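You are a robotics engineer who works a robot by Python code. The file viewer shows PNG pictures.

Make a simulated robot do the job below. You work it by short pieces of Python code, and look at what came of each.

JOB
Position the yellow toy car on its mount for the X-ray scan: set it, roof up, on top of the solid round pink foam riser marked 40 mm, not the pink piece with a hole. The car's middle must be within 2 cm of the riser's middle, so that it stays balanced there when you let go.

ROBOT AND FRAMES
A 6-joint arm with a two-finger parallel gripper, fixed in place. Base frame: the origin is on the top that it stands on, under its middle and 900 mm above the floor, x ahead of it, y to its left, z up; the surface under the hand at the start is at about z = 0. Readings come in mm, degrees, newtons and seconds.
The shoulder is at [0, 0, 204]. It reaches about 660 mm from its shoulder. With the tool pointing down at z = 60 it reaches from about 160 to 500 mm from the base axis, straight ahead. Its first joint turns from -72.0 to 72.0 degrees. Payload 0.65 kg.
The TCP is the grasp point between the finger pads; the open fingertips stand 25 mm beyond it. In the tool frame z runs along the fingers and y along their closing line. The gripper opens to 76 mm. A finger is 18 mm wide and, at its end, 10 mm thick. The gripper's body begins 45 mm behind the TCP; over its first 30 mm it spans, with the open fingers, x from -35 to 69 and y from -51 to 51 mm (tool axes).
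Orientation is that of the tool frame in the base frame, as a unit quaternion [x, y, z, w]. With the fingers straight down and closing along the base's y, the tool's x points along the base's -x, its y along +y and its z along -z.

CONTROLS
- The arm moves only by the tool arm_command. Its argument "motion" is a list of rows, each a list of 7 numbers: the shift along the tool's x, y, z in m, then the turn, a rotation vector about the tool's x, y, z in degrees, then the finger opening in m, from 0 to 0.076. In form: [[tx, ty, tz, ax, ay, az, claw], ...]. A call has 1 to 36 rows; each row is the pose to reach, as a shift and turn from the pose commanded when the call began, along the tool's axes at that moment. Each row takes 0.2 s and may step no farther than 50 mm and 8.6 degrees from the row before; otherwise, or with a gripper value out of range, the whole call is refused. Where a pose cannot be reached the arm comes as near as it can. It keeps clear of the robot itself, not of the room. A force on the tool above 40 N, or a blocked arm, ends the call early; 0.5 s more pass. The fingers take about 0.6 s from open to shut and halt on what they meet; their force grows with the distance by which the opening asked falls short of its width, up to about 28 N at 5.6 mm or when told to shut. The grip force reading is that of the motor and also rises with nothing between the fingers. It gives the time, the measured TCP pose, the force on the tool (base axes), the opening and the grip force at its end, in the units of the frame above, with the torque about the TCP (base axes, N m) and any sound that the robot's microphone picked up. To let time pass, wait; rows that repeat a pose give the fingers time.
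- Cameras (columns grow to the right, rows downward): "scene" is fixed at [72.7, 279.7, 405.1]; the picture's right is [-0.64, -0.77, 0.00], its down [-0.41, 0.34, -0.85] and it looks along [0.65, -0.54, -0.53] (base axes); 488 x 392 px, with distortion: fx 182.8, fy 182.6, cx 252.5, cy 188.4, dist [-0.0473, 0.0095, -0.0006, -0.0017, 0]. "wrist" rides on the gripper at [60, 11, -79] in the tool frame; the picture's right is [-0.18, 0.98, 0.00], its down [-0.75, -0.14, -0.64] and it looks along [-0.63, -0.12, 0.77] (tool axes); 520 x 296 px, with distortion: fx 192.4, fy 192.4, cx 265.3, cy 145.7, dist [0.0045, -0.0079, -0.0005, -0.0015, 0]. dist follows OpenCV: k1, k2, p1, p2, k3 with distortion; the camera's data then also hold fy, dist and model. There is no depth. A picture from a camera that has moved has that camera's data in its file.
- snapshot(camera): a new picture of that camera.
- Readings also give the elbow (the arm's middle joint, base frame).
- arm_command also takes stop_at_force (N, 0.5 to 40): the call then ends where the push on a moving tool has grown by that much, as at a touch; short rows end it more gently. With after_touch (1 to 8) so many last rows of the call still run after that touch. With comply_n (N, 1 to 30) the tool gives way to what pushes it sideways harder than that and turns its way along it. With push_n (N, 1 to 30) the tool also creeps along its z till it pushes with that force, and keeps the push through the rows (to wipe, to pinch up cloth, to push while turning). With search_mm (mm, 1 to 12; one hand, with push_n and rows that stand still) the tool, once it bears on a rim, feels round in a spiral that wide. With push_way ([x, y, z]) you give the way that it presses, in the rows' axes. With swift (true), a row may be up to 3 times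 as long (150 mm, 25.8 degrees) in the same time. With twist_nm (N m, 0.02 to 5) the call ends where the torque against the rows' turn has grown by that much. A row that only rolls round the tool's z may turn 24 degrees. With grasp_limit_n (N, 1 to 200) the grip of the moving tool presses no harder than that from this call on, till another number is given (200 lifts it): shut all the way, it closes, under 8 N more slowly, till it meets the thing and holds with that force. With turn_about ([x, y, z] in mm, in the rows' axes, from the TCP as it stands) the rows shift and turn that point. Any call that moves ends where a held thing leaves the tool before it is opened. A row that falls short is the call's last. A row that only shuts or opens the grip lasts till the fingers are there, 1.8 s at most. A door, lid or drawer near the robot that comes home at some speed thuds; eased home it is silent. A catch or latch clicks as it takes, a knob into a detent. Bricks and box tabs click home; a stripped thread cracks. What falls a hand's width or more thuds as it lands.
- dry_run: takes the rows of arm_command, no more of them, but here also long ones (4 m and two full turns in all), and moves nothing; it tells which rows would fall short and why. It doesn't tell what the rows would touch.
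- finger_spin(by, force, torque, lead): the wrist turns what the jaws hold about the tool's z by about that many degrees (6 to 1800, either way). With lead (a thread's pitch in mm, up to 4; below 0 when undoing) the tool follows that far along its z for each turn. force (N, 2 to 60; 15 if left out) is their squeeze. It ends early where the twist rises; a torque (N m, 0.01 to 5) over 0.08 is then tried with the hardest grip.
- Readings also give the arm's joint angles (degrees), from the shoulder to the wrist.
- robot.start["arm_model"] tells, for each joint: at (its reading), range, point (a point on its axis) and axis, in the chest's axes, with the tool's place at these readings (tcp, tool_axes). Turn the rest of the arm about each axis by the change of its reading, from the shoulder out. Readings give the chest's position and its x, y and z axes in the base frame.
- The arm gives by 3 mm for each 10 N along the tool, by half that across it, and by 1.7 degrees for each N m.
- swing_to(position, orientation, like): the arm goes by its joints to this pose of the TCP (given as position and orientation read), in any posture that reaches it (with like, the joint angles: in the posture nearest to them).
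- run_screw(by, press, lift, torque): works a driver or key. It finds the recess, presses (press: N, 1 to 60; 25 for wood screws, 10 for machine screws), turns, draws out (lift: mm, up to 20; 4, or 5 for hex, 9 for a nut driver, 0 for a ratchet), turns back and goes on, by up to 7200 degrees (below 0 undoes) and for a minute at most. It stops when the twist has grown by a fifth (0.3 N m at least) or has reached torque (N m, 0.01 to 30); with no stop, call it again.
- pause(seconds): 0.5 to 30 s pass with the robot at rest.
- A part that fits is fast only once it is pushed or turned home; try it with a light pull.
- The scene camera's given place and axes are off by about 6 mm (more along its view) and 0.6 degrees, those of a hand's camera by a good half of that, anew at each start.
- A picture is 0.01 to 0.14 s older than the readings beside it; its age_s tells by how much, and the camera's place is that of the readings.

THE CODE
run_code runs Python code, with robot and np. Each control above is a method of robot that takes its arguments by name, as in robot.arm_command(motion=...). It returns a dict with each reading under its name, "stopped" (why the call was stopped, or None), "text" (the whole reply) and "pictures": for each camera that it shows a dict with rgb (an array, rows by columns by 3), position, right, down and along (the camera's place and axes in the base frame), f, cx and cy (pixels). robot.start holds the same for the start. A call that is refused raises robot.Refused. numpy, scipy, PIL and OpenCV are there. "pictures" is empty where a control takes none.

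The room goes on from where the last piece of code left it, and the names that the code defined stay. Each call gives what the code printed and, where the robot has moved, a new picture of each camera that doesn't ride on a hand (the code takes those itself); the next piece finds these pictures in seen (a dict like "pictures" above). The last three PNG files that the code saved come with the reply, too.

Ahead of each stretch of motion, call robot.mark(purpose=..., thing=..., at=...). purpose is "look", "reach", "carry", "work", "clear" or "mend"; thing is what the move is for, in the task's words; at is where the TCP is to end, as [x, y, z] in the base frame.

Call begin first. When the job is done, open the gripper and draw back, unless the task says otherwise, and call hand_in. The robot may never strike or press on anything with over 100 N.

Request:
begin()

```text
The code runs in /workdir/runs/start0.
t: 0.0
position: [126.1, 193.9, 312.1]
orientation: [0.0, 1.0, 0.0, 0.001]
wrist_force: [0.3, -0.2, 0.1]
ft_torque: [-0.01, 0.01, -0.02]
grip_width: 75.8
grip_force: 0.1
joint angles: [-57.3, -14.6, 0.0, 66.3, 0.0, 90.0, 57.3]
elbow: [-28.9, -42.3, 398.1]
chest position: [-0.0, 0.4, 204.3]
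chest axes: [[1.0, 0.0, 0.0], [0.0, 1.0, 0.0], [0.0, 0.0, 1.0]]
at 0 s; pictures: scene
```

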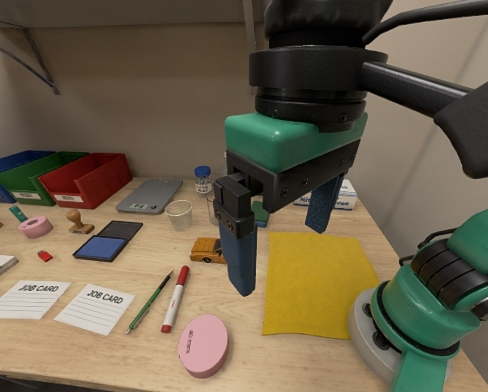

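```python
from PIL import Image
import cv2
print(robot.start.keys())
print(robot.start['arm_model'])
s=robot.snapshot(camera='scene'); w=robot.snapshot(camera='wrist')
print(s['text']); print(w['text'])
S0=s['pictures']['scene']; W0=w['pictures']['wrist']
for P in (S0,W0): print({k:v for k,v in P.items() if k!='rgb'})
def save(P,name,sc=3,box=None):
    im=Image.fromarray(np.asarray(P['rgb']).astype(np.uint8))
    if box: im=im.crop(box)
    im=im.resize((im.width*sc,im.height*sc),Image.BICUBIC); im.save(name)
save(S0,'s0.png'); save(W0,'w0.png')
```

```text
dict_keys(['stopped', 'text', 't', 'position', 'orientation', 'wrist_force', 'ft_torque', 'grip_width', 'grip_force', 'joint angles', 'elbow', 'chest position', 'chest axes', 'pictures', 'arm_model'])
{'at': [-57.29, -14.64, 0.0, 66.33, 0.0, 89.99, 57.29], 'range': [[-69.0, 69.0], [-52.0, 84.0], [0.0, 0.0], [28.0, 167.0], [-164.0, 164.0], [-115.0, 115.0], [-172.0, 172.0]], 'point': [[0.0, 0.0, -104.0], [0.0, 0.0, 0.0], [-8.2, -12.8, 58.1], [-27.3, -42.5, 193.5], [71.7, 111.6, 273.8], [125.7, 195.7, 273.8], [125.7, 195.7, 214.8]], 'axis': [[0.0, 0.0, -1.0], [0.0, 0.0, 0.0], [0.0, 0.0, 0.0], [0.0, 0.0, 0.0], [0.5404, 0.8414, 0.0], [-0.8414, 0.5404, 0.0], [0.0, 0.0001, -1.0]], 'slides': [False, False, False, False, False, False, False], 'tcp': [125.7, 195.8, 107.8], 'tool_axes': [[-1.0, 0.0, 0.0], [0.0, 1.0, 0.0001], [0.0, 0.0001, -1.0]]}
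taken
taken
{'position': array([ 72.7, 279.7, 405.1]), 'right': array([-0.6388, -0.7694,  0.    ]), 'down': array([-0.4097,  0.3402, -0.8464]), 'along': array([ 0.6512, -0.5407, -0.5325]), 'f': 182.8, 'cx': 252.5, 'cy': 188.4, 'fy': 182.6, 'dist': array([-0.0473,  0.0095, -0.0006, -0.0017,  0.    ]), 'model': 'radial', 'age_s': 0.102}
{'position': array([ 65.1, 205.4, 390.5]), 'right': array([1.859e-01, 9.826e-01, 2.000e-04]), 'down': array([ 0.7525, -0.1425,  0.643 ]), 'along': array([ 0.6318, -0.1194, -0.7659]), 'f': 192.4, 'cx': 265.3, 'cy': 145.7, 'fy': 192.4, 'dist': array([ 0.0045, -0.0079, -0.0005, -0.0015,  0.    ]), 'model': 'radial', 'age_s': 0.073}
at 0 s; pictures: s0.png, w0.png
```

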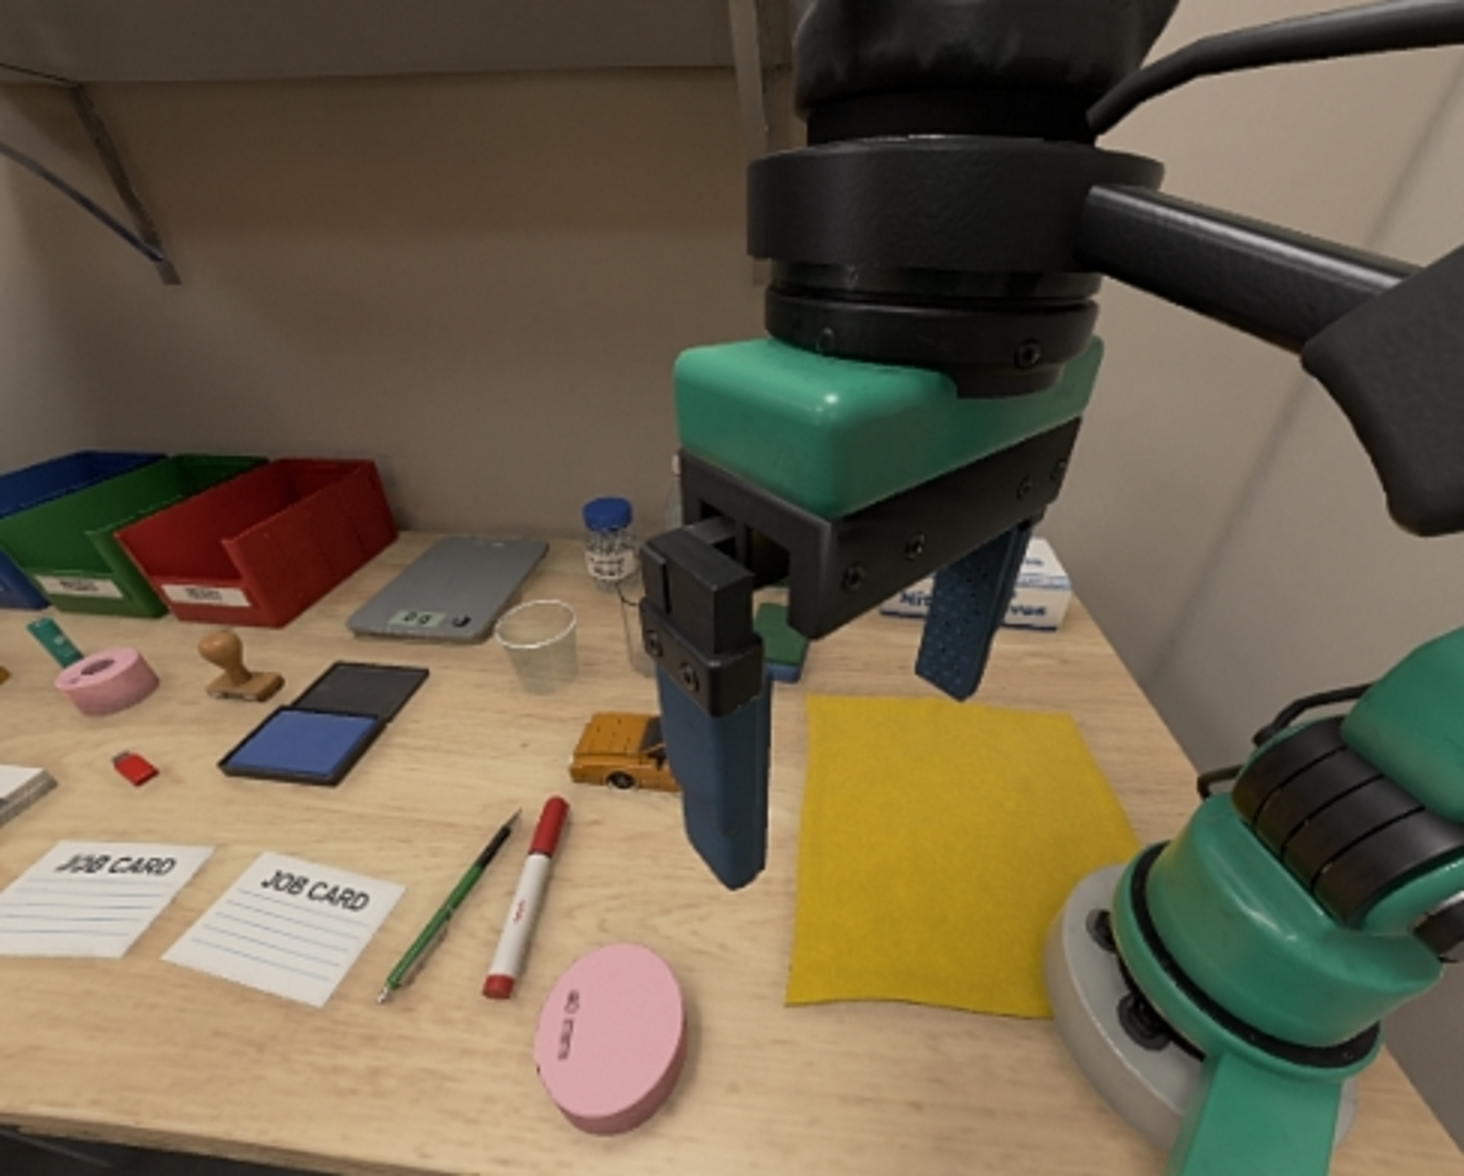

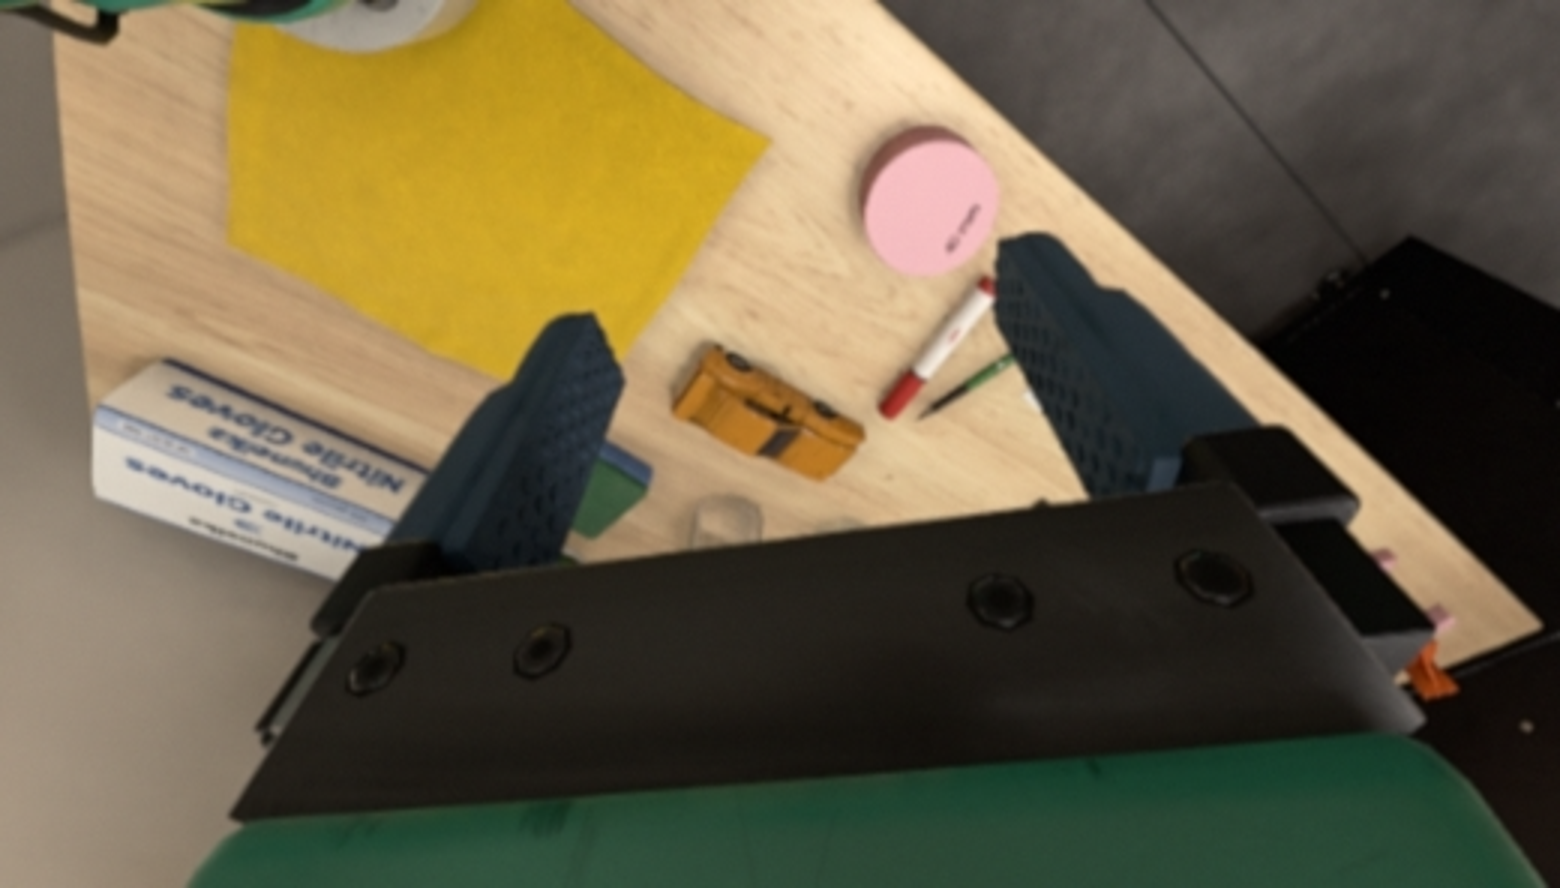

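```python
def ray(P,u,v):
    K=np.array([[P['f'],0,P['cx']],[0,P['fy'],P['cy']],[0,0,1]])
    x,y=cv2.undistortPoints(np.array([[[u,v]]],float),K,np.array(P['dist']))[0,0]
    d=x*P['right']+y*P['down']+P['along']; return np.array(P['position']),d/np.linalg.norm(d)
def onz(P,u,v,z=0):
    o,d=ray(P,u,v); return o+d*(z-o[2])/d[2]
def proj(P,X):
    X=np.atleast_2d(X).astype(float)-P['position']
    c=np.stack([X@P['right'],X@P['down'],X@P['along']],1)
    K=np.array([[P['f'],0,P['cx']],[0,P['fy'],P['cy']],[0,0,1]])
    return cv2.projectPoints(c,np.zeros(3),np.zeros(3),K,np.array(P['dist']))[0][:,0]
def tri(obs):
    A=np.zeros((3,3));b=np.zeros(3);rs=[]
    for P,u,v in obs:
        o,d=ray(P,u,v);M=np.eye(3)-np.outer(d,d);A+=M;b+=M@o;rs.append((o,M))
    X=np.linalg.solve(A,b);return X,[round(float(np.linalg.norm(M@(X-o))),1) for o,M in rs]
save(W0,'a.png',12,(215,105,305,185)); save(S0,'b.png',10,(150,180,270,280)); save(S0,'c.png',10,(160,300,250,390))
```

```text
at 0 s; pictures: a.png, b.png, c.png
```

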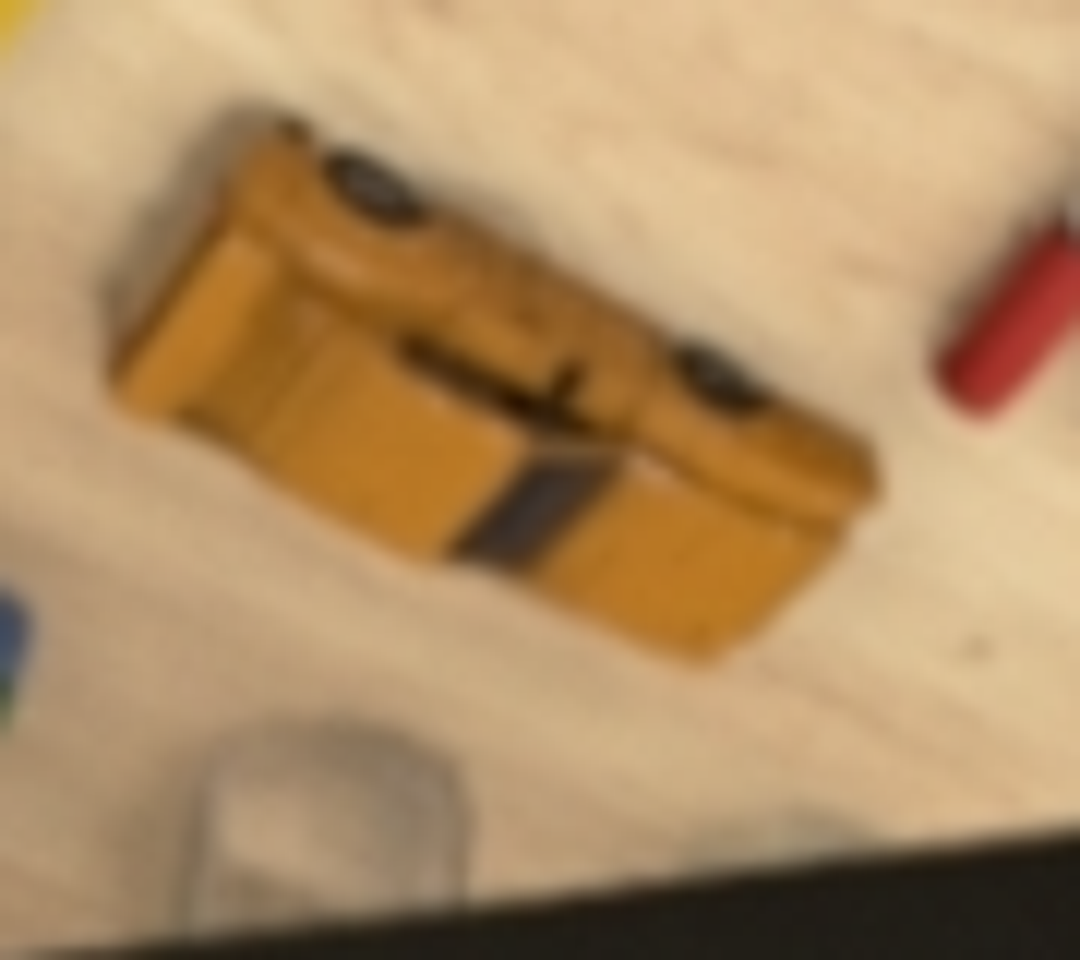

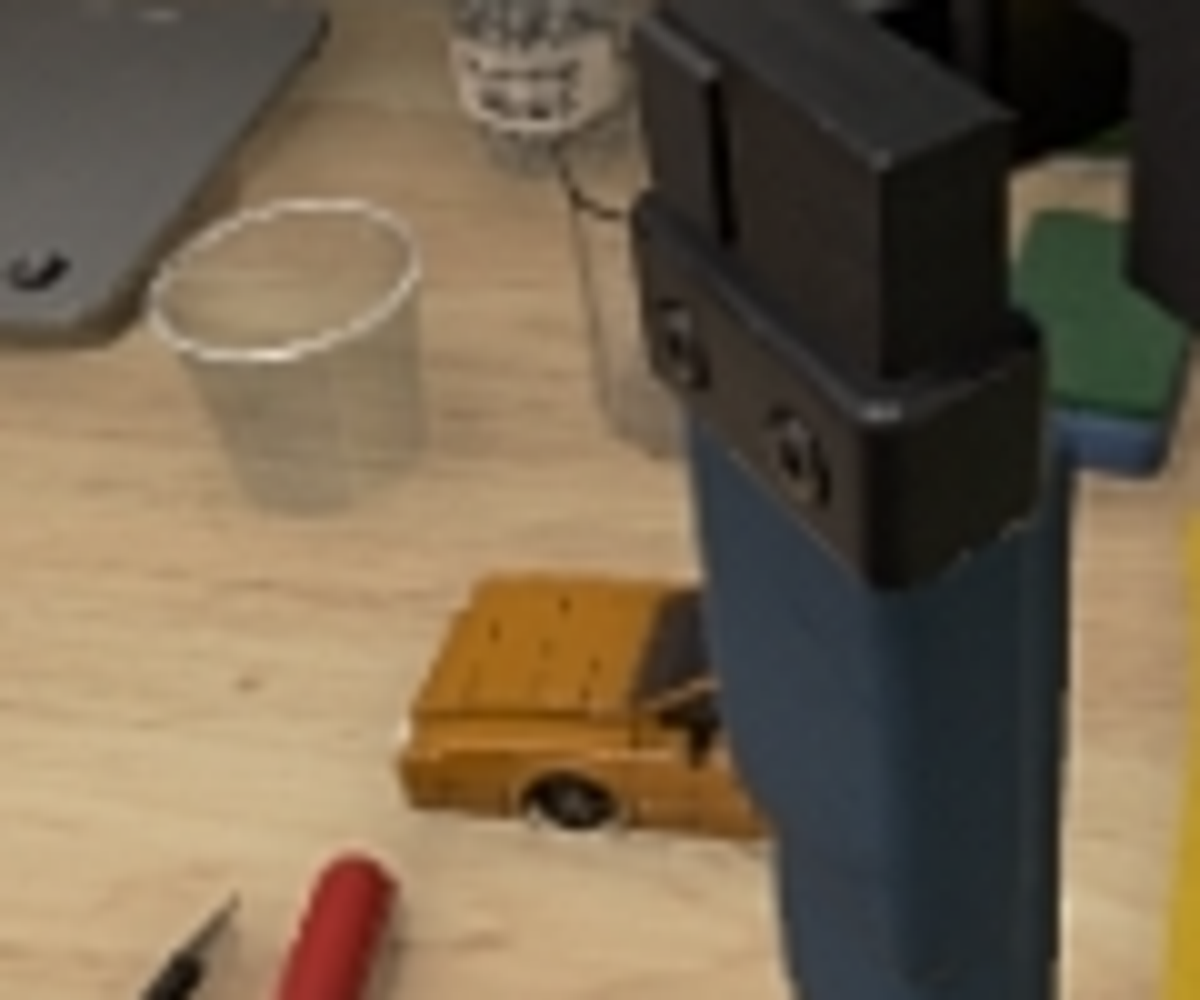

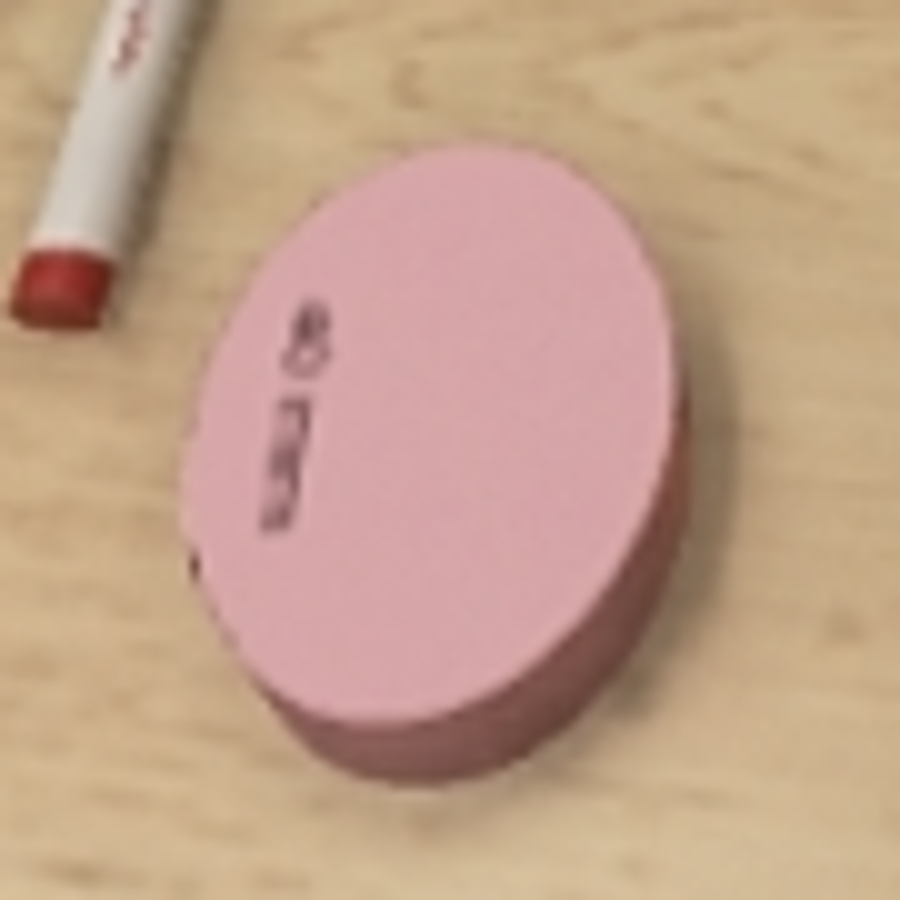

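```python
np.set_printoptions(precision=1,suppress=True)
def A(x,y): return (215+x/12-.5,105+y/12-.5)
def B(x,y): return (150+x/10-.5,180+y/10-.5)
def C(x,y): return (160+x/10-.5,300+y/10-.5)
def F(x,y): return (x/3-.5,y/3-.5)
print('front wheel hub',tri([(W0,*A(718,378)),(S0,*B(572,800))]), onz(W0,*A(718,378),10), onz(S0,*B(572,800),10))
print('rear hub',onz(W0,*A(372,185),10))
print('spot',tri([(W0,*A(975,648)),(S0,*B(247,684))]),onz(W0,*A(975,648)),onz(S0,*B(247,684)))
print('cloth corner',onz(W0,*F(772,139)),onz(S0,*F(786,1004)))
for n,p,z in [('rear near top',(230,215),28),('rear far top',(112,395),28),('front near',(850,525),25),('front far',(705,665),25),('roof fn',(530,440),38),('roof ff',(440,560),38),('roof rn',(330,340),38),('roof rf',(250,470),38),('low rear near',(285,120),8),('low front near',(865,440),8)]:
    print(n,onz(W0,*A(*p),z))
print('hood corners',tri([(W0,*A(845,528)),(S0,*B(415,714))]),tri([(W0,*A(705,665)),(S0,*B(482,576))]))
print(onz(S0,*B(415,714),25),onz(S0,*B(482,576),25))
# riser
def fitc(pts):
    pts=np.array(pts)[:,:2];M=np.c_[2*pts,np.ones(len(pts))];s=np.linalg.lstsq(M,(pts**2).sum(1),rcond=None)[0]
    r=np.sqrt(s[2]+s[0]**2+s[1]**2);return s[:2],r,np.std(np.linalg.norm(pts-s[:2],axis=1))
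def pinktop(P,seed):
    im=cv2.resize(np.asarray(P['rgb']).astype(np.uint8),None,fx=4,fy=4,interpolation=cv2.INTER_CUBIC).astype(float)
    c=im[int(seed[1]*4),int(seed[0]*4)]
    m=(np.linalg.norm(im-c,axis=2)<26).astype(np.uint8)
    n,l=cv2.connectedComponents(m);m=(l==l[int(seed[1]*4),int(seed[0]*4)]).astype(np.uint8)
    cs=max(cv2.findContours(m,cv2.RETR_EXTERNAL,cv2.CHAIN_APPROX_NONE)[0],key=len)[:,0]
    return (cs+.5)/4-.5
for P,sd in((S0,(206,343)),(W0,(308,66))):
    e=pinktop(P,sd)
    print(fitc([onz(P,*p,40) for p in e[::4]]))
print('riser bottom',fitc([onz(S0,*C(*p),0) for p in [(300,740),(360,778),(430,787),(500,768),(570,722),(630,650),(675,550),(690,450)]]))
print('cup base',onz(S0,*B(330,465)),'glass base',onz(S0,*B(680,410)),onz(W0,*A(335,820)))
for z in (50,60,70,80,90,100): print(z,fitc([onz(S0,*B(*p),z) for p in [(153,305),(260,357),(370,320),(418,260),(330,203),(220,230)]]), onz(S0,*B(610,213),z), onz(S0,*B(562,160),z))
```

```text
front wheel hub (array([408.7, 168.3, -53. ]), [7.1, 7.1]) [352.3 173.9  10. ] [370.1 182.6  10. ]
rear hub [293.7 115.5  10. ]
spot (array([542.4, 222.9, -85.4]), [6.5, 6.5]) [449.3 219.8   0. ] [468.2 232.2   0. ]
cloth corner [148.1 174.    0. ] [165.4 180.5   0. ]
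rear near top [284.4  92.2  28. ]
rear far top [320.6  57.   28. ]
front near [384.2 196.3  25. ]
front far [418.8 160.   25. ]
roof fn [339.3 137.7  38. ]
roof ff [366.6 113.2  38. ]
roof rn [308.7 105.7  38. ]
roof rf [336.5  81.9  38. ]
low rear near [277.8 102.4   8. ]
low front near [375.9 201.8   8. ]
hood corners (array([452.5, 193.4, -39.4]), [8.6, 8.6]) (array([508.8, 149. , -57.3]), [7.5, 7.5])
[407.2 205.1  25. ] [439.8 171.   25. ]
(array([211.8, 269.8]), np.float64(38.63169036612388), np.float64(0.4367793590078582))
(array([197.3, 262.7]), np.float64(38.45461469418267), np.float64(0.44089273635021664))
riser bottom (array([212.5, 270. ]), np.float64(39.557278223532805), np.float64(0.1069559934242386))
cup base [537.4 180.5   0. ] glass base [489.6  81.8   0. ] [479.   57.2   0. ]
50 (array([571. , 170.1]), np.float64(39.53128708657332), np.float64(0.344921426958956)) [536.2  74.8  50. ] [574.4  72.4  50. ]
60 (array([557. , 173.2]), np.float64(38.41804329365254), np.float64(0.33520806658275254)) [523.2  80.6  60. ] [560.3  78.3  60. ]
70 (array([542.9, 176.3]), np.float64(37.30479950073686), np.float64(0.32549470620664345)) [510.1  86.4  70. ] [546.2  84.1  70. ]
80 (array([528.9, 179.4]), np.float64(36.19155570781466), np.float64(0.3157813458304768)) [497.1  92.1  80. ] [532.1  89.9  80. ]
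90 (array([514.9, 182.5]), np.float64(35.078311914895465), np.float64(0.3060679854543173)) [484.   97.9  90. ] [517.9  95.8  90. ]
100 (array([500.8, 185.6]), np.float64(33.96506812197893), np.float64(0.29635462507815763)) [471.  103.7 100. ] [503.8 101.6 100. ]
at 0 s; pictures: none, as the robot has not moved
```

```python
from scipy.spatial.transform import Rotation as Ro, Slerp
from scipy.interpolate import CubicSpline
R0=Ro.from_quat([0,1,0,0])
def Ryaw(a): return Ro.from_euler('z',a,degrees=True)*R0
cur={'p':np.array(robot.start['position'],float),'R':Ro.from_quat(robot.start['orientation'])}
def rows_for(ps,Rs,gs):
    Ri=cur['R'].inv()
    return [[*map(float,Ri.apply(p-cur['p'])/1000),*map(float,(Ri*R).as_rotvec(degrees=True)),float(g)/1000] for p,R,g in zip(ps,Rs,gs)]
def bez(ctrl,s):
    c=[np.array(x,float) for x in ctrl]
    while len(c)>1: c=[(1-s)*a+s*b for a,b in zip(c[:-1],c[1:])]
    return c[0]
def path(ctrl,R,g,n):
    t=np.arange(1,n+1)/n; s=0.5-0.5*np.cos(np.pi*t)
    sl=Slerp([0,1],Ro.concatenate([cur['R'],R]))
    return [bez([cur['p']]+list(ctrl),x) for x in s],[sl(min(x,1)) for x in s],[g]*n
def go(pl,**k):
    r=robot.arm_command(motion=rows_for(*pl),**k)
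    if r['stopped']: cur['p']=np.array(r['position'],float);cur['R']=Ro.from_quat(r['orientation'])
    else: cur['p']=np.array(pl[0][-1],float);cur['R']=pl[1][-1]
    print(r['text']);return r
tgt=[322,104,150]
pl=path([[270,120,270],tgt],Ryaw(46),76,13)
print(robot.dry_run(motion=rows_for(*pl))['text'])
robot.mark(purpose='reach',thing='yellow toy car',at=tgt)
r=go(pl)
W1=robot.snapshot(camera='wrist')['pictures']['wrist']; S1=robot.snapshot(camera='scene')['pictures']['scene']
save(W1,'w1.png');save(S1,'s1.png')
```

```text
every row is in reach
t: 3.1
position: [320.2, 105.4, 149.5]
orientation: [-0.39, 0.921, 0.002, 0.0]
wrist_force: [-0.5, -0.1, -0.3]
ft_torque: [0.01, 0.0, -0.01]
grip_width: 75.8
grip_force: 0.1
joint angles: [-18.2, 16.1, 0.0, 113.8, 0.1, 90.0, -27.7]
elbow: [55.6, 16.5, 394.3]
joints allow a turn about the tool's z of: [200.0, -140.0]
chest position: [-0.0, 0.4, 204.3]
chest axes: [[1.0, 0.0, 0.0], [0.0, 1.0, 0.0], [0.0, 0.0, 1.0]]
at 3 s; pictures: scene, w1.png, s1.png
```

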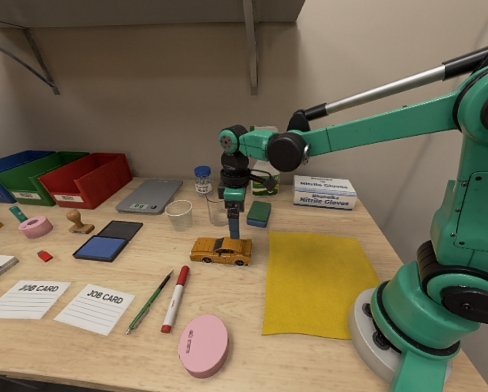

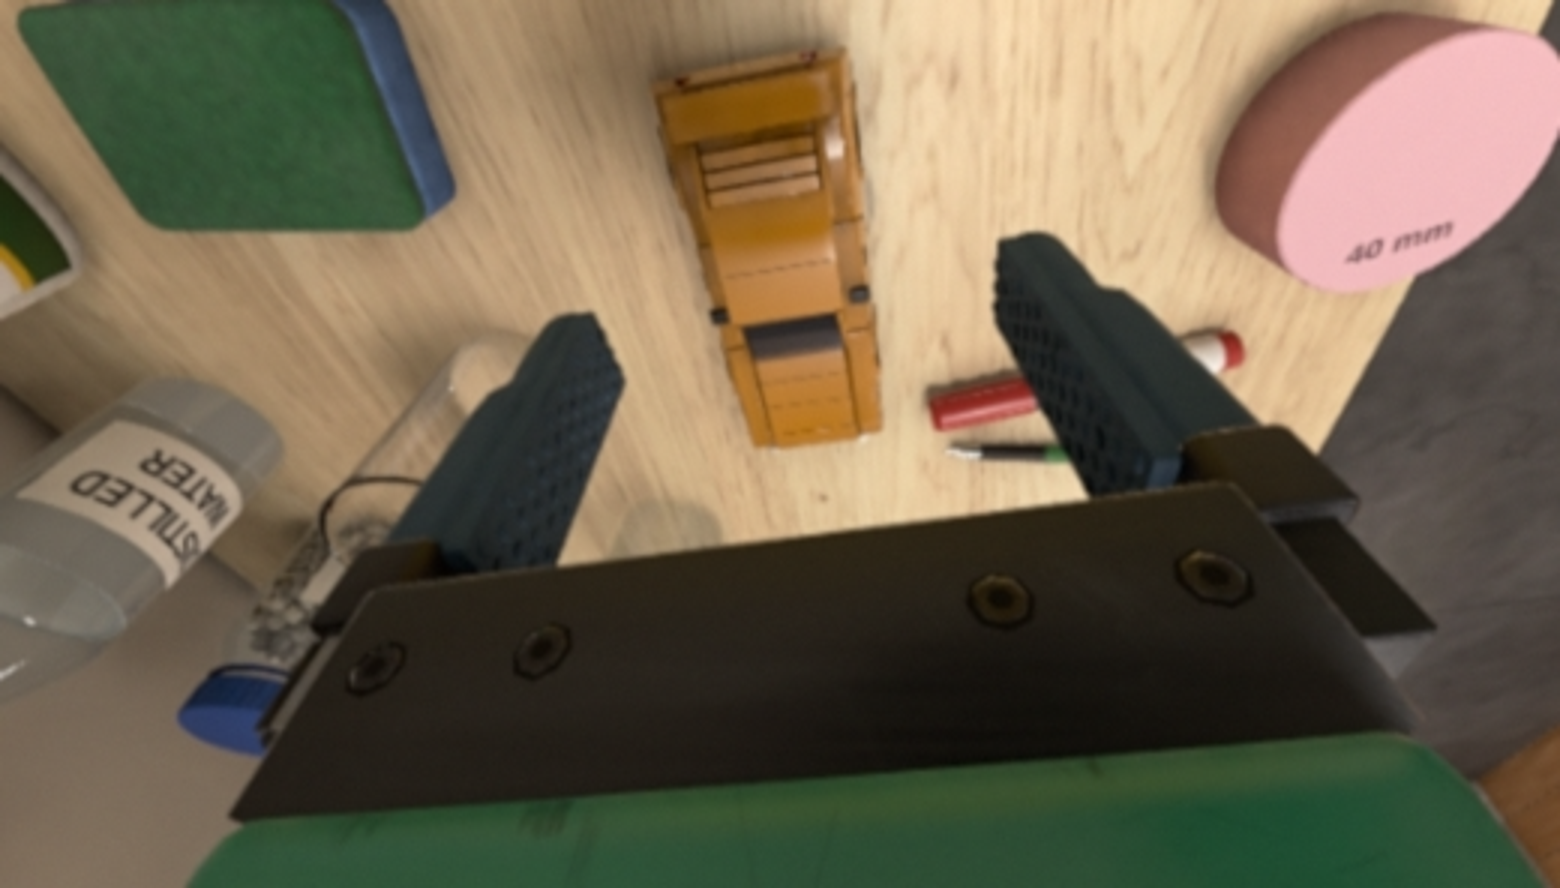

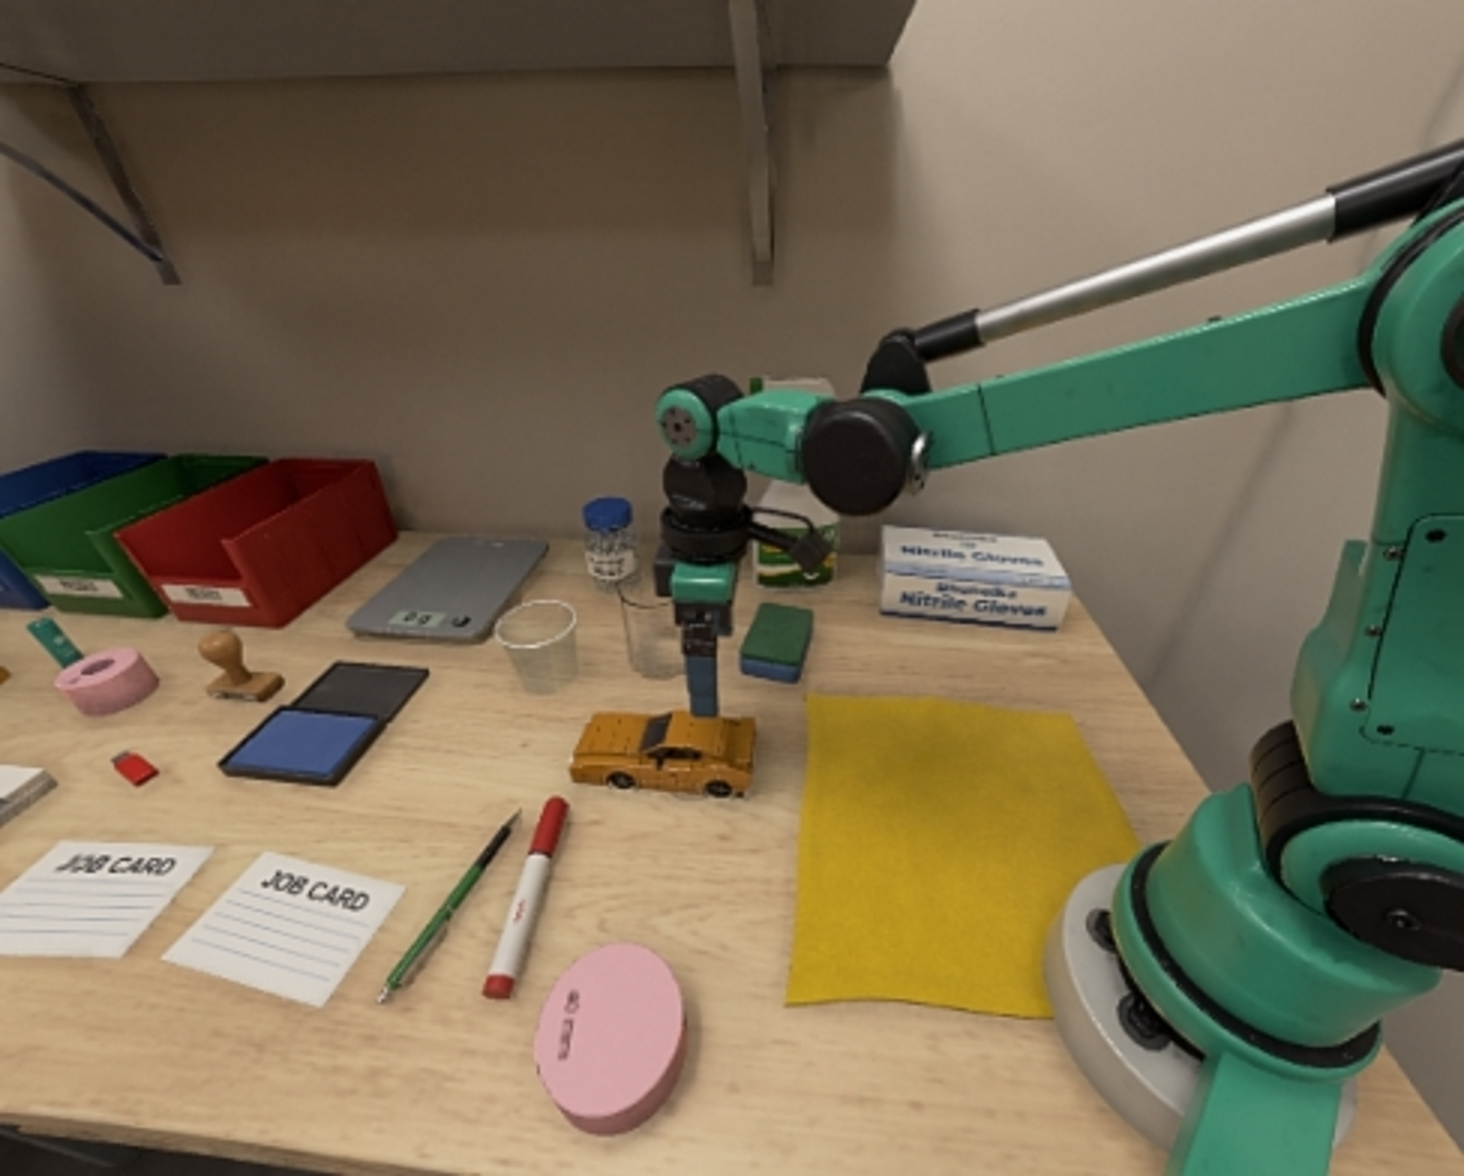

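```python
save(W1,'a.png',7,(190,0,350,175)); save(S1,'b.png',12,(180,200,270,275)); save(W0,'c.png',7,(190,30,350,175))
e=pinktop(W1,(470,50)); e=e[e[:,0]<517]
print(fitc([onz(W1,*p,40) for p in e[::4]]))
print('spot',onz(W1,*F(823,497)),tri([(W0,*A(975,648)),(W1,*F(823,497))]))
for n,p,z in [('rear L',(657,95),28),('rear R',(845,55),28),('front L',(755,447),25),('front R',(882,432),25),('mirL',(719,316),28),('mirR',(859,294),28)]:
    print(n,onz(W1,*F(*p),z))
Rr=Ro.from_quat(r['orientation']);pr=np.array(r['position'])
for y in(-38,38):
    for x in (-9,0,9): print(x,y,(proj(W1,pr+Rr.apply([x,y,25]))+.5)*3,(proj(S1,pr+Rr.apply([x,y*43/38,25]))+.5)*3)
```

```text
(array([201.3, 259.8]), np.float64(38.30941913395755), np.float64(0.5498465497702146))
spot [454.9 218.3   0. ] (array([456.7, 220.4,  -5. ]), [1.8, 1.8])
rear L [321.8  55.   28. ]
rear R [281.1  95.1  28. ]
front L [426.2 156.   25. ]
front R [385.2 198.7  25. ]
mirL [375.4 107.6  28. ]
mirR [337.2 145.9  28. ]
-9 -38 [[638.7 401.7]] [[722.1 633.3]]
0 -38 [[623.5 368.4]] [[733.2 633.9]]
9 -38 [[606.8 331.7]] [[744.3 634.4]]
-9 38 [[985.9 347.1]] [[705.2 713.3]]
0 38 [[986.8 308.3]] [[718.4 714.2]]
9 38 [[987.8 265.5]] [[731.6 714.9]]
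at 3 s; pictures: a.png, b.png, c.png
```

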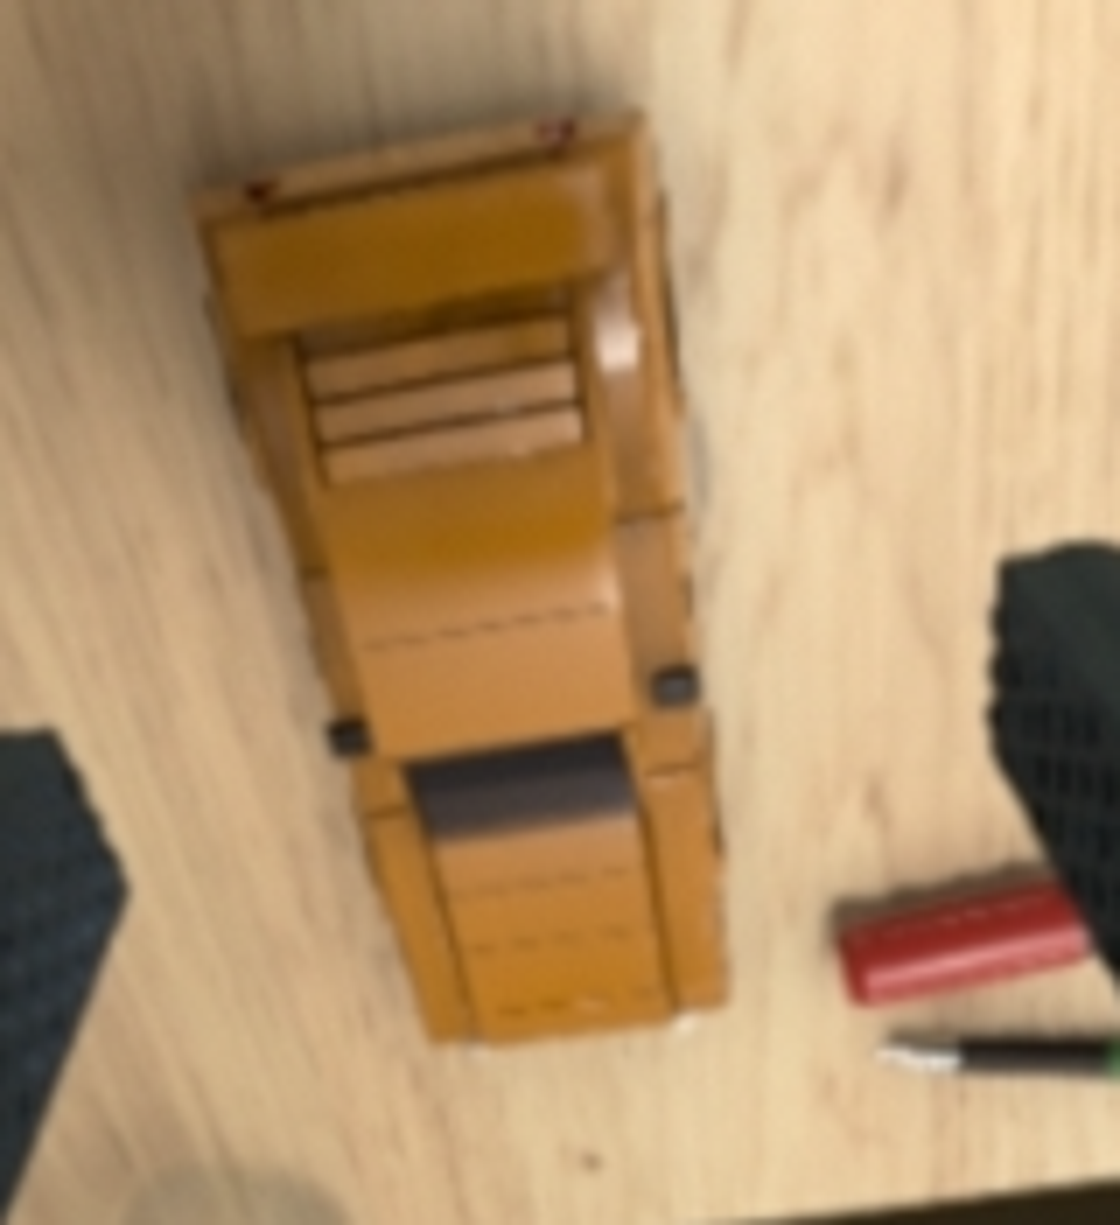

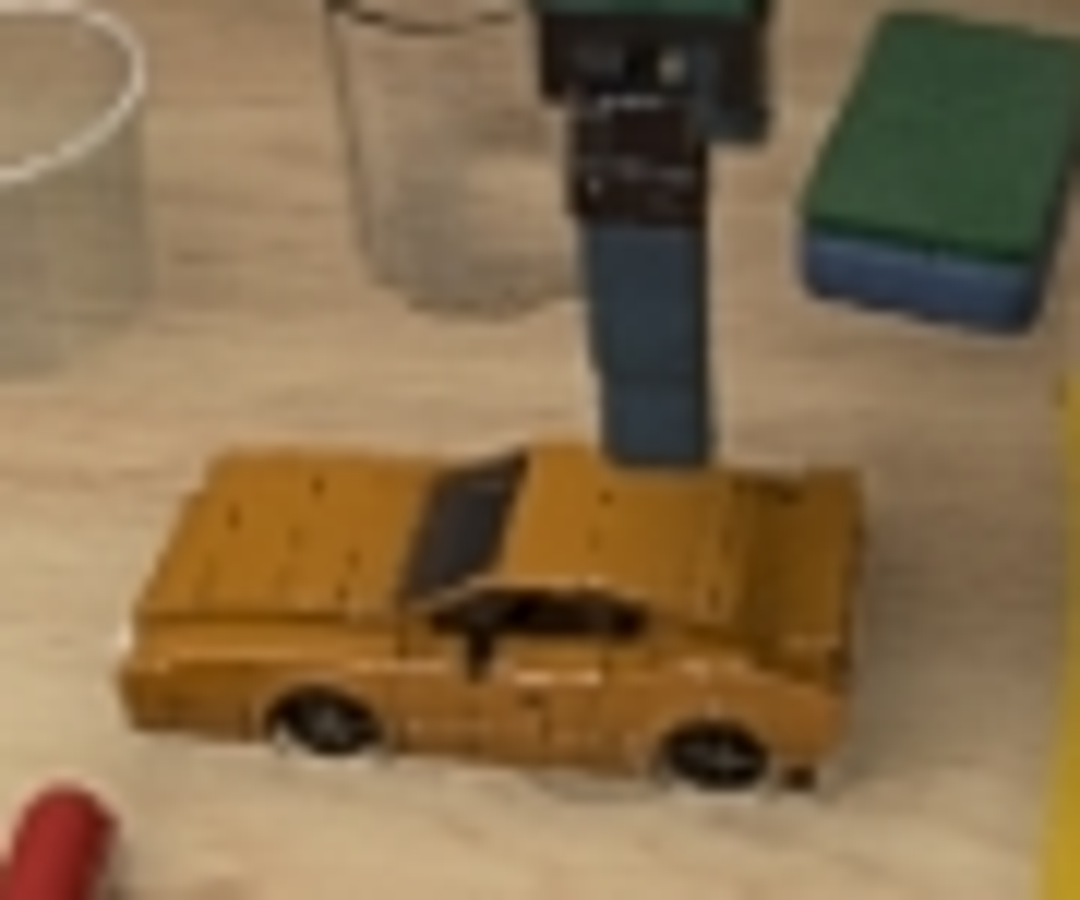

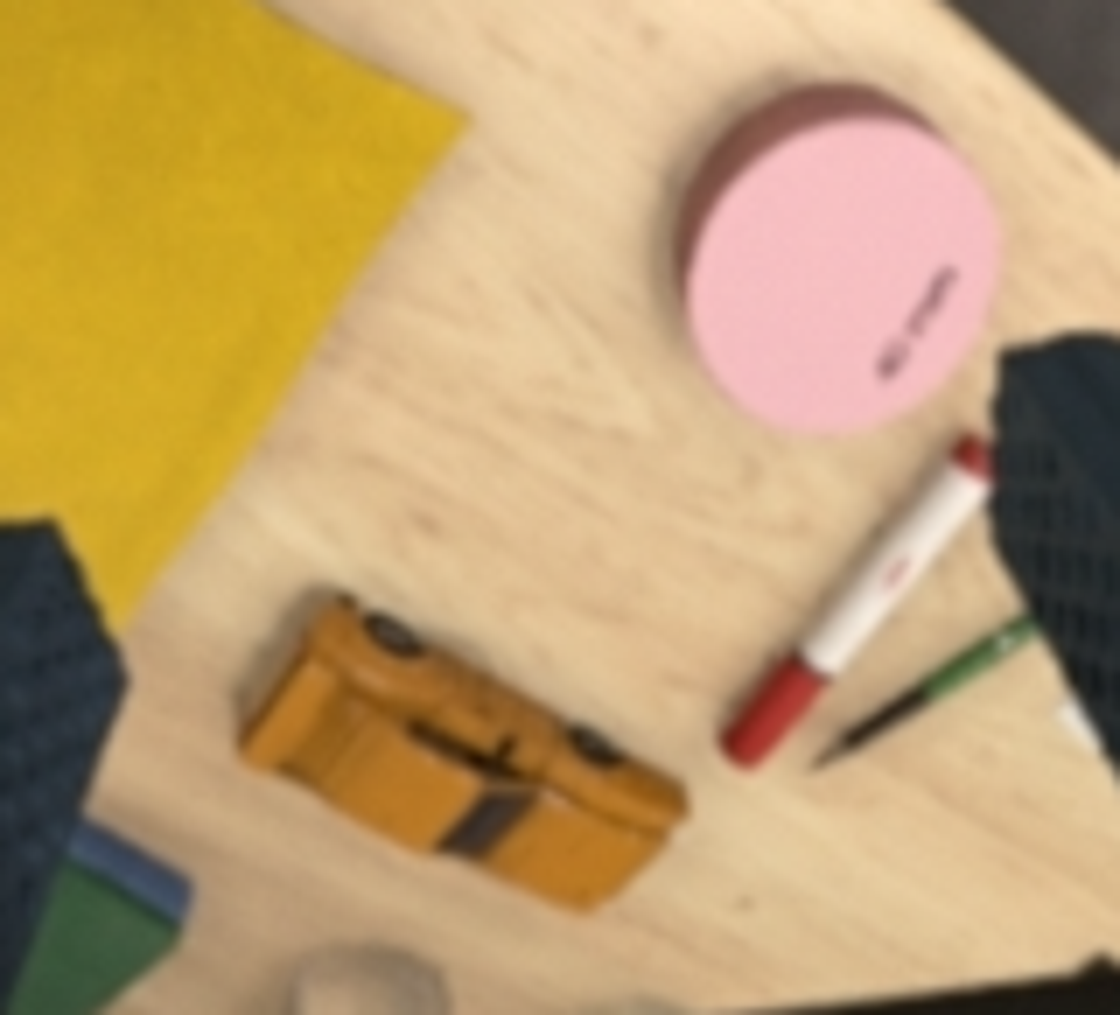

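```python
from scipy.optimize import least_squares
def a1(x,y): return (190+x/7-.5,y/7-.5)
def b1(x,y): return (180+x/12-.5,200+y/12-.5)
def c1(x,y): return (190+x/7-.5,30+y/7-.5)
poses={'W0':(np.array(robot.start['position']),Ro.from_quat(robot.start['orientation'])),'W1':(pr,Rr)}
cams={'W0':W0,'W1':W1,'S':S1}
def adj(P,q):
    M=np.stack([P['right'],P['down'],P['along']],1);M2=M@Ro.from_rotvec(q[3:],degrees=True).as_matrix()
    Q=dict(P);Q['position']=P['position']+M@q[:3];Q['right'],Q['down'],Q['along']=M2.T;return Q
feats={'spot':({'W0':A(975,648),'W1':a1(590,1161),'S':B(247,684)},0),
'pentip':({'W0':c1(810,770),'W1':a1(878,1052),'S':B(238,898)},4),
'cloth':({'W0':c1(472,116),'S':F(786,1004)},1),
'mirR':({'W0':A(570,378),'W1':a1(675,686),'S':b1(480,655)},None),
'wsTR':({'W0':A(530,445),'W1':a1(620,735),'S':b1(490,578)},None),
'wsTL':({'W0':A(447,553),'W1':a1(403,766),'S':b1(528,452)},None),
'wsBR':({'W0':A(622,460),'W1':a1(637,808),'S':b1(405,600)},None),
'wsBL':({'W0':A(520,575),'W1':a1(428,840),'S':b1(440,475)},None),
'cap':({'W0':c1(738,752),'W1':a1(852,968),'S':B(360,875)},8),
}
edges={'W0':pinktop(W0,(308,66))[::25],'S':pinktop(S1,(206,343))[::25],'W1':e[::50]}
sym=[(F(375,668),F(1213,577)),(F(543,650),F(1000,601)),(F(594,313),F(1000,241)),(F(624,380),F(995,310)),(F(370,590),F(1229,481)),(F(231,820),F(1425,722))]
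tips=[('W1',[0,46,25],b1(660,467)),('W0',[0,-38,25],F(940,690)),('W0',[0,47,25],F(708,868))]
names=list(feats)
def unpack(x): return x[:6],x[6:12],x[12],x[13:16],x[16:16+3*len(names)].reshape(-1,3),x[16+3*len(names):].reshape(-1,3)
def res(x):
    qw,qs,z0,cc,X,Y=unpack(x)
    Cs={k:adj(P,qs if k=='S' else qw) for k,P in cams.items()}
    o=[qw[:3]/3.5,qw[3:]/.35,qs[:3]/[6,6,10],qs[3:]/.6,[z0/1.0]]
    for n,Xi in zip(names,X):
        ob,z=feats[n]
        for k,uv in ob.items(): o.append((proj(Cs[k],Xi)[0]-uv)/.6)
        if z is not None:o.append([(Xi[2]-z-z0)/1.])
    for k,E in edges.items():
        o.append([(np.linalg.norm(onz(Cs[k],*p,40+z0)[:2]-cc[:2])-cc[2])/2.5 for p in E])
    p,R=poses['W1']
    for (l,rr),Yi in zip(sym,Y):
        o.append((proj(Cs['W1'],p+R.apply(Yi*[1,-1,1]))[0]-l)/1.);o.append((proj(Cs['W1'],p+R.apply(Yi))[0]-rr)/1.)
    o.append([(Y[2,0]+Y[3,0])/2/1.,(Y[2,2]-25)/2,(Y[3,2]-25)/2,(Y[2,1]-38)/1,(Y[3,1]-38)/1])
    for k,t,uv in tips:
        p,R=poses[k];o.append((proj(Cs['S'],p+R.apply(t))[0]-uv)/(1 if k=='W1' else 2.5))
    return np.concatenate([np.ravel(a) for a in o])
x0=np.r_[np.zeros(13),200,262,38.5,np.ravel([onz(W0,*feats[n][0]['W0'],feats[n][1] if feats[n][1] is not None else 30) for n in names]),np.ravel([[12,38,-40],[12,20,-40],[7,38,25],[-7,38,25],[12,45,-30],[12,45,-50]])]
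sol=least_squares(res,x0,loss='soft_l1',diff_step=None,x_scale=1.0)
qw,qs,z0,cc,X,Y=unpack(sol.x)
np.set_printoptions(precision=2,suppress=True)
print(qw,qs,z0,cc,sol.cost);print(dict(zip(names,X)));print(Y);print(res(sol.x)[-35:])
Wc=adj(W1,qw);Sc=adj(S1,qs)
for n,p,z in [('rear L',(193,190),24),('rear R',(642,110),24),('front L',(428,1043),23),('front R',(728,1005),23),('mirL',(348,737),28),('mirR',(675,686),28),('doorL',(302,575),20),('doorR',(683,508),20),('door2L',(358,820),20),('door2R',(712,765),20)]:
    print(n,onz(Wc,*a1(*p),z))
print('hubs',onz(Sc,*b1(327,720),10),onz(Sc,*b1(712,757),10),onz(adj(W0,qw),*A(718,378),10),onz(adj(W0,qw),*A(372,185),10))
```

```text
[-1.24  2.95  5.87 -0.42  0.77  0.08] [ 5.69 -2.43 -0.05 -0.52  0.34 -0.21] 0.20115157471707837 [205.31 264.42  38.62] 12.116369904760623
{'spot': array([459.27, 225.25,   0.01]), 'pentip': array([391.44, 253.04,   4.54]), 'cloth': array([157.65, 175.95,   1.26]), 'mirR': array([341.01, 150.3 ,  29.88]), 'wsTR': array([347.23, 143.02,  43.2 ]), 'wsTL': array([370.87, 119.34,  43.01]), 'wsBR': array([359.71, 157.08,  34.7 ]), 'wsBL': array([385.05, 132.45,  34.42]), 'cap': array([375.46, 228.06,   8.75])}
[[ 18.16  30.54 -53.76]
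 [ 18.06  16.74 -53.71]
 [  7.79  38.42  24.78]
 [ -7.18  38.28  24.96]
 [ 18.03  35.93 -45.75]
 [ 16.35  37.34 -63.18]]
[ 0.03  0.27 -0.02 -0.23  0.03  0.25 -0.02 -0.23  0.01 -0.14 -0.14  0.19
 -0.07 -1.61  0.04  1.67 -0.   -0.04  0.    0.03 -0.   -0.02  0.    0.01
  0.3  -0.11 -0.02  0.42  0.28  0.2  -0.37 -0.33 -0.24  0.16 -0.28]
rear L [325.31  57.84  24.  ]
rear R [284.99  99.47  24.  ]
front L [431.88 162.05  23.  ]
front R [389.79 205.01  23.  ]
mirL [379.43 113.09  28.  ]
mirR [341.6  151.02  28.  ]
doorL [363.4   94.55  20.  ]
doorR [320.91 136.5   20.  ]
door2L [396.79 124.56  20.  ]
door2R [352.01 168.93  20.  ]
hubs [361.8  177.19  10.  ] [303.55 120.11  10.  ] [361.62 177.45  10.  ] [302.82 118.86  10.  ]
at 3 s; pictures: none, as the robot has not moved
```

```python
cur['p']=np.array([320.8,105.6,149.6])
carC=np.array([358.0,131.1]);ax=np.array([np.cos(np.radians(44.8)),np.sin(np.radians(44.8))])
g=carC-8*ax; tgt=[float(g[0]),float(g[1]),34.]
pl=path([[*g,125],[*g,90],tgt],Ryaw(44.9),76,10)
robot.mark(purpose='reach',thing='yellow toy car',at=tgt)
r2=go(pl)
W2=robot.snapshot(camera='wrist')['pictures']['wrist']; S2=robot.snapshot(camera='scene')['pictures']['scene']
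save(W2,'w2.png');save(S2,'s2.png',10,(170,190,280,280))
```

```text
t: 5.4
position: [352.8, 126.0, 57.8]
orientation: [-0.385, 0.923, -0.002, 0.002]
wrist_force: [-0.3, 0.4, 3.7]
ft_torque: [-0.11, -0.11, 0.0]
grip_width: 75.8
grip_force: 0.0
joint angles: [-19.8, 39.2, 0.0, 132.5, -0.3, 89.8, -25.5]
elbow: [118.0, 43.5, 357.1]
joints allow a turn about the tool's z of: [190.0, -140.0]
chest position: [-0.0, 0.4, 204.3]
chest axes: [[1.0, 0.0, 0.0], [0.0, 1.0, 0.0], [0.0, 0.0, 1.0]]
stops so far: 1, the hardest at 48 N
stopped in row 9: the force on the tool passed its limit at 48 N (the readings are from after the stop); the commanded pose is now the measured one
at 5 s; hardest force stop 48 N; pictures: scene, w2.png, s2.png
```

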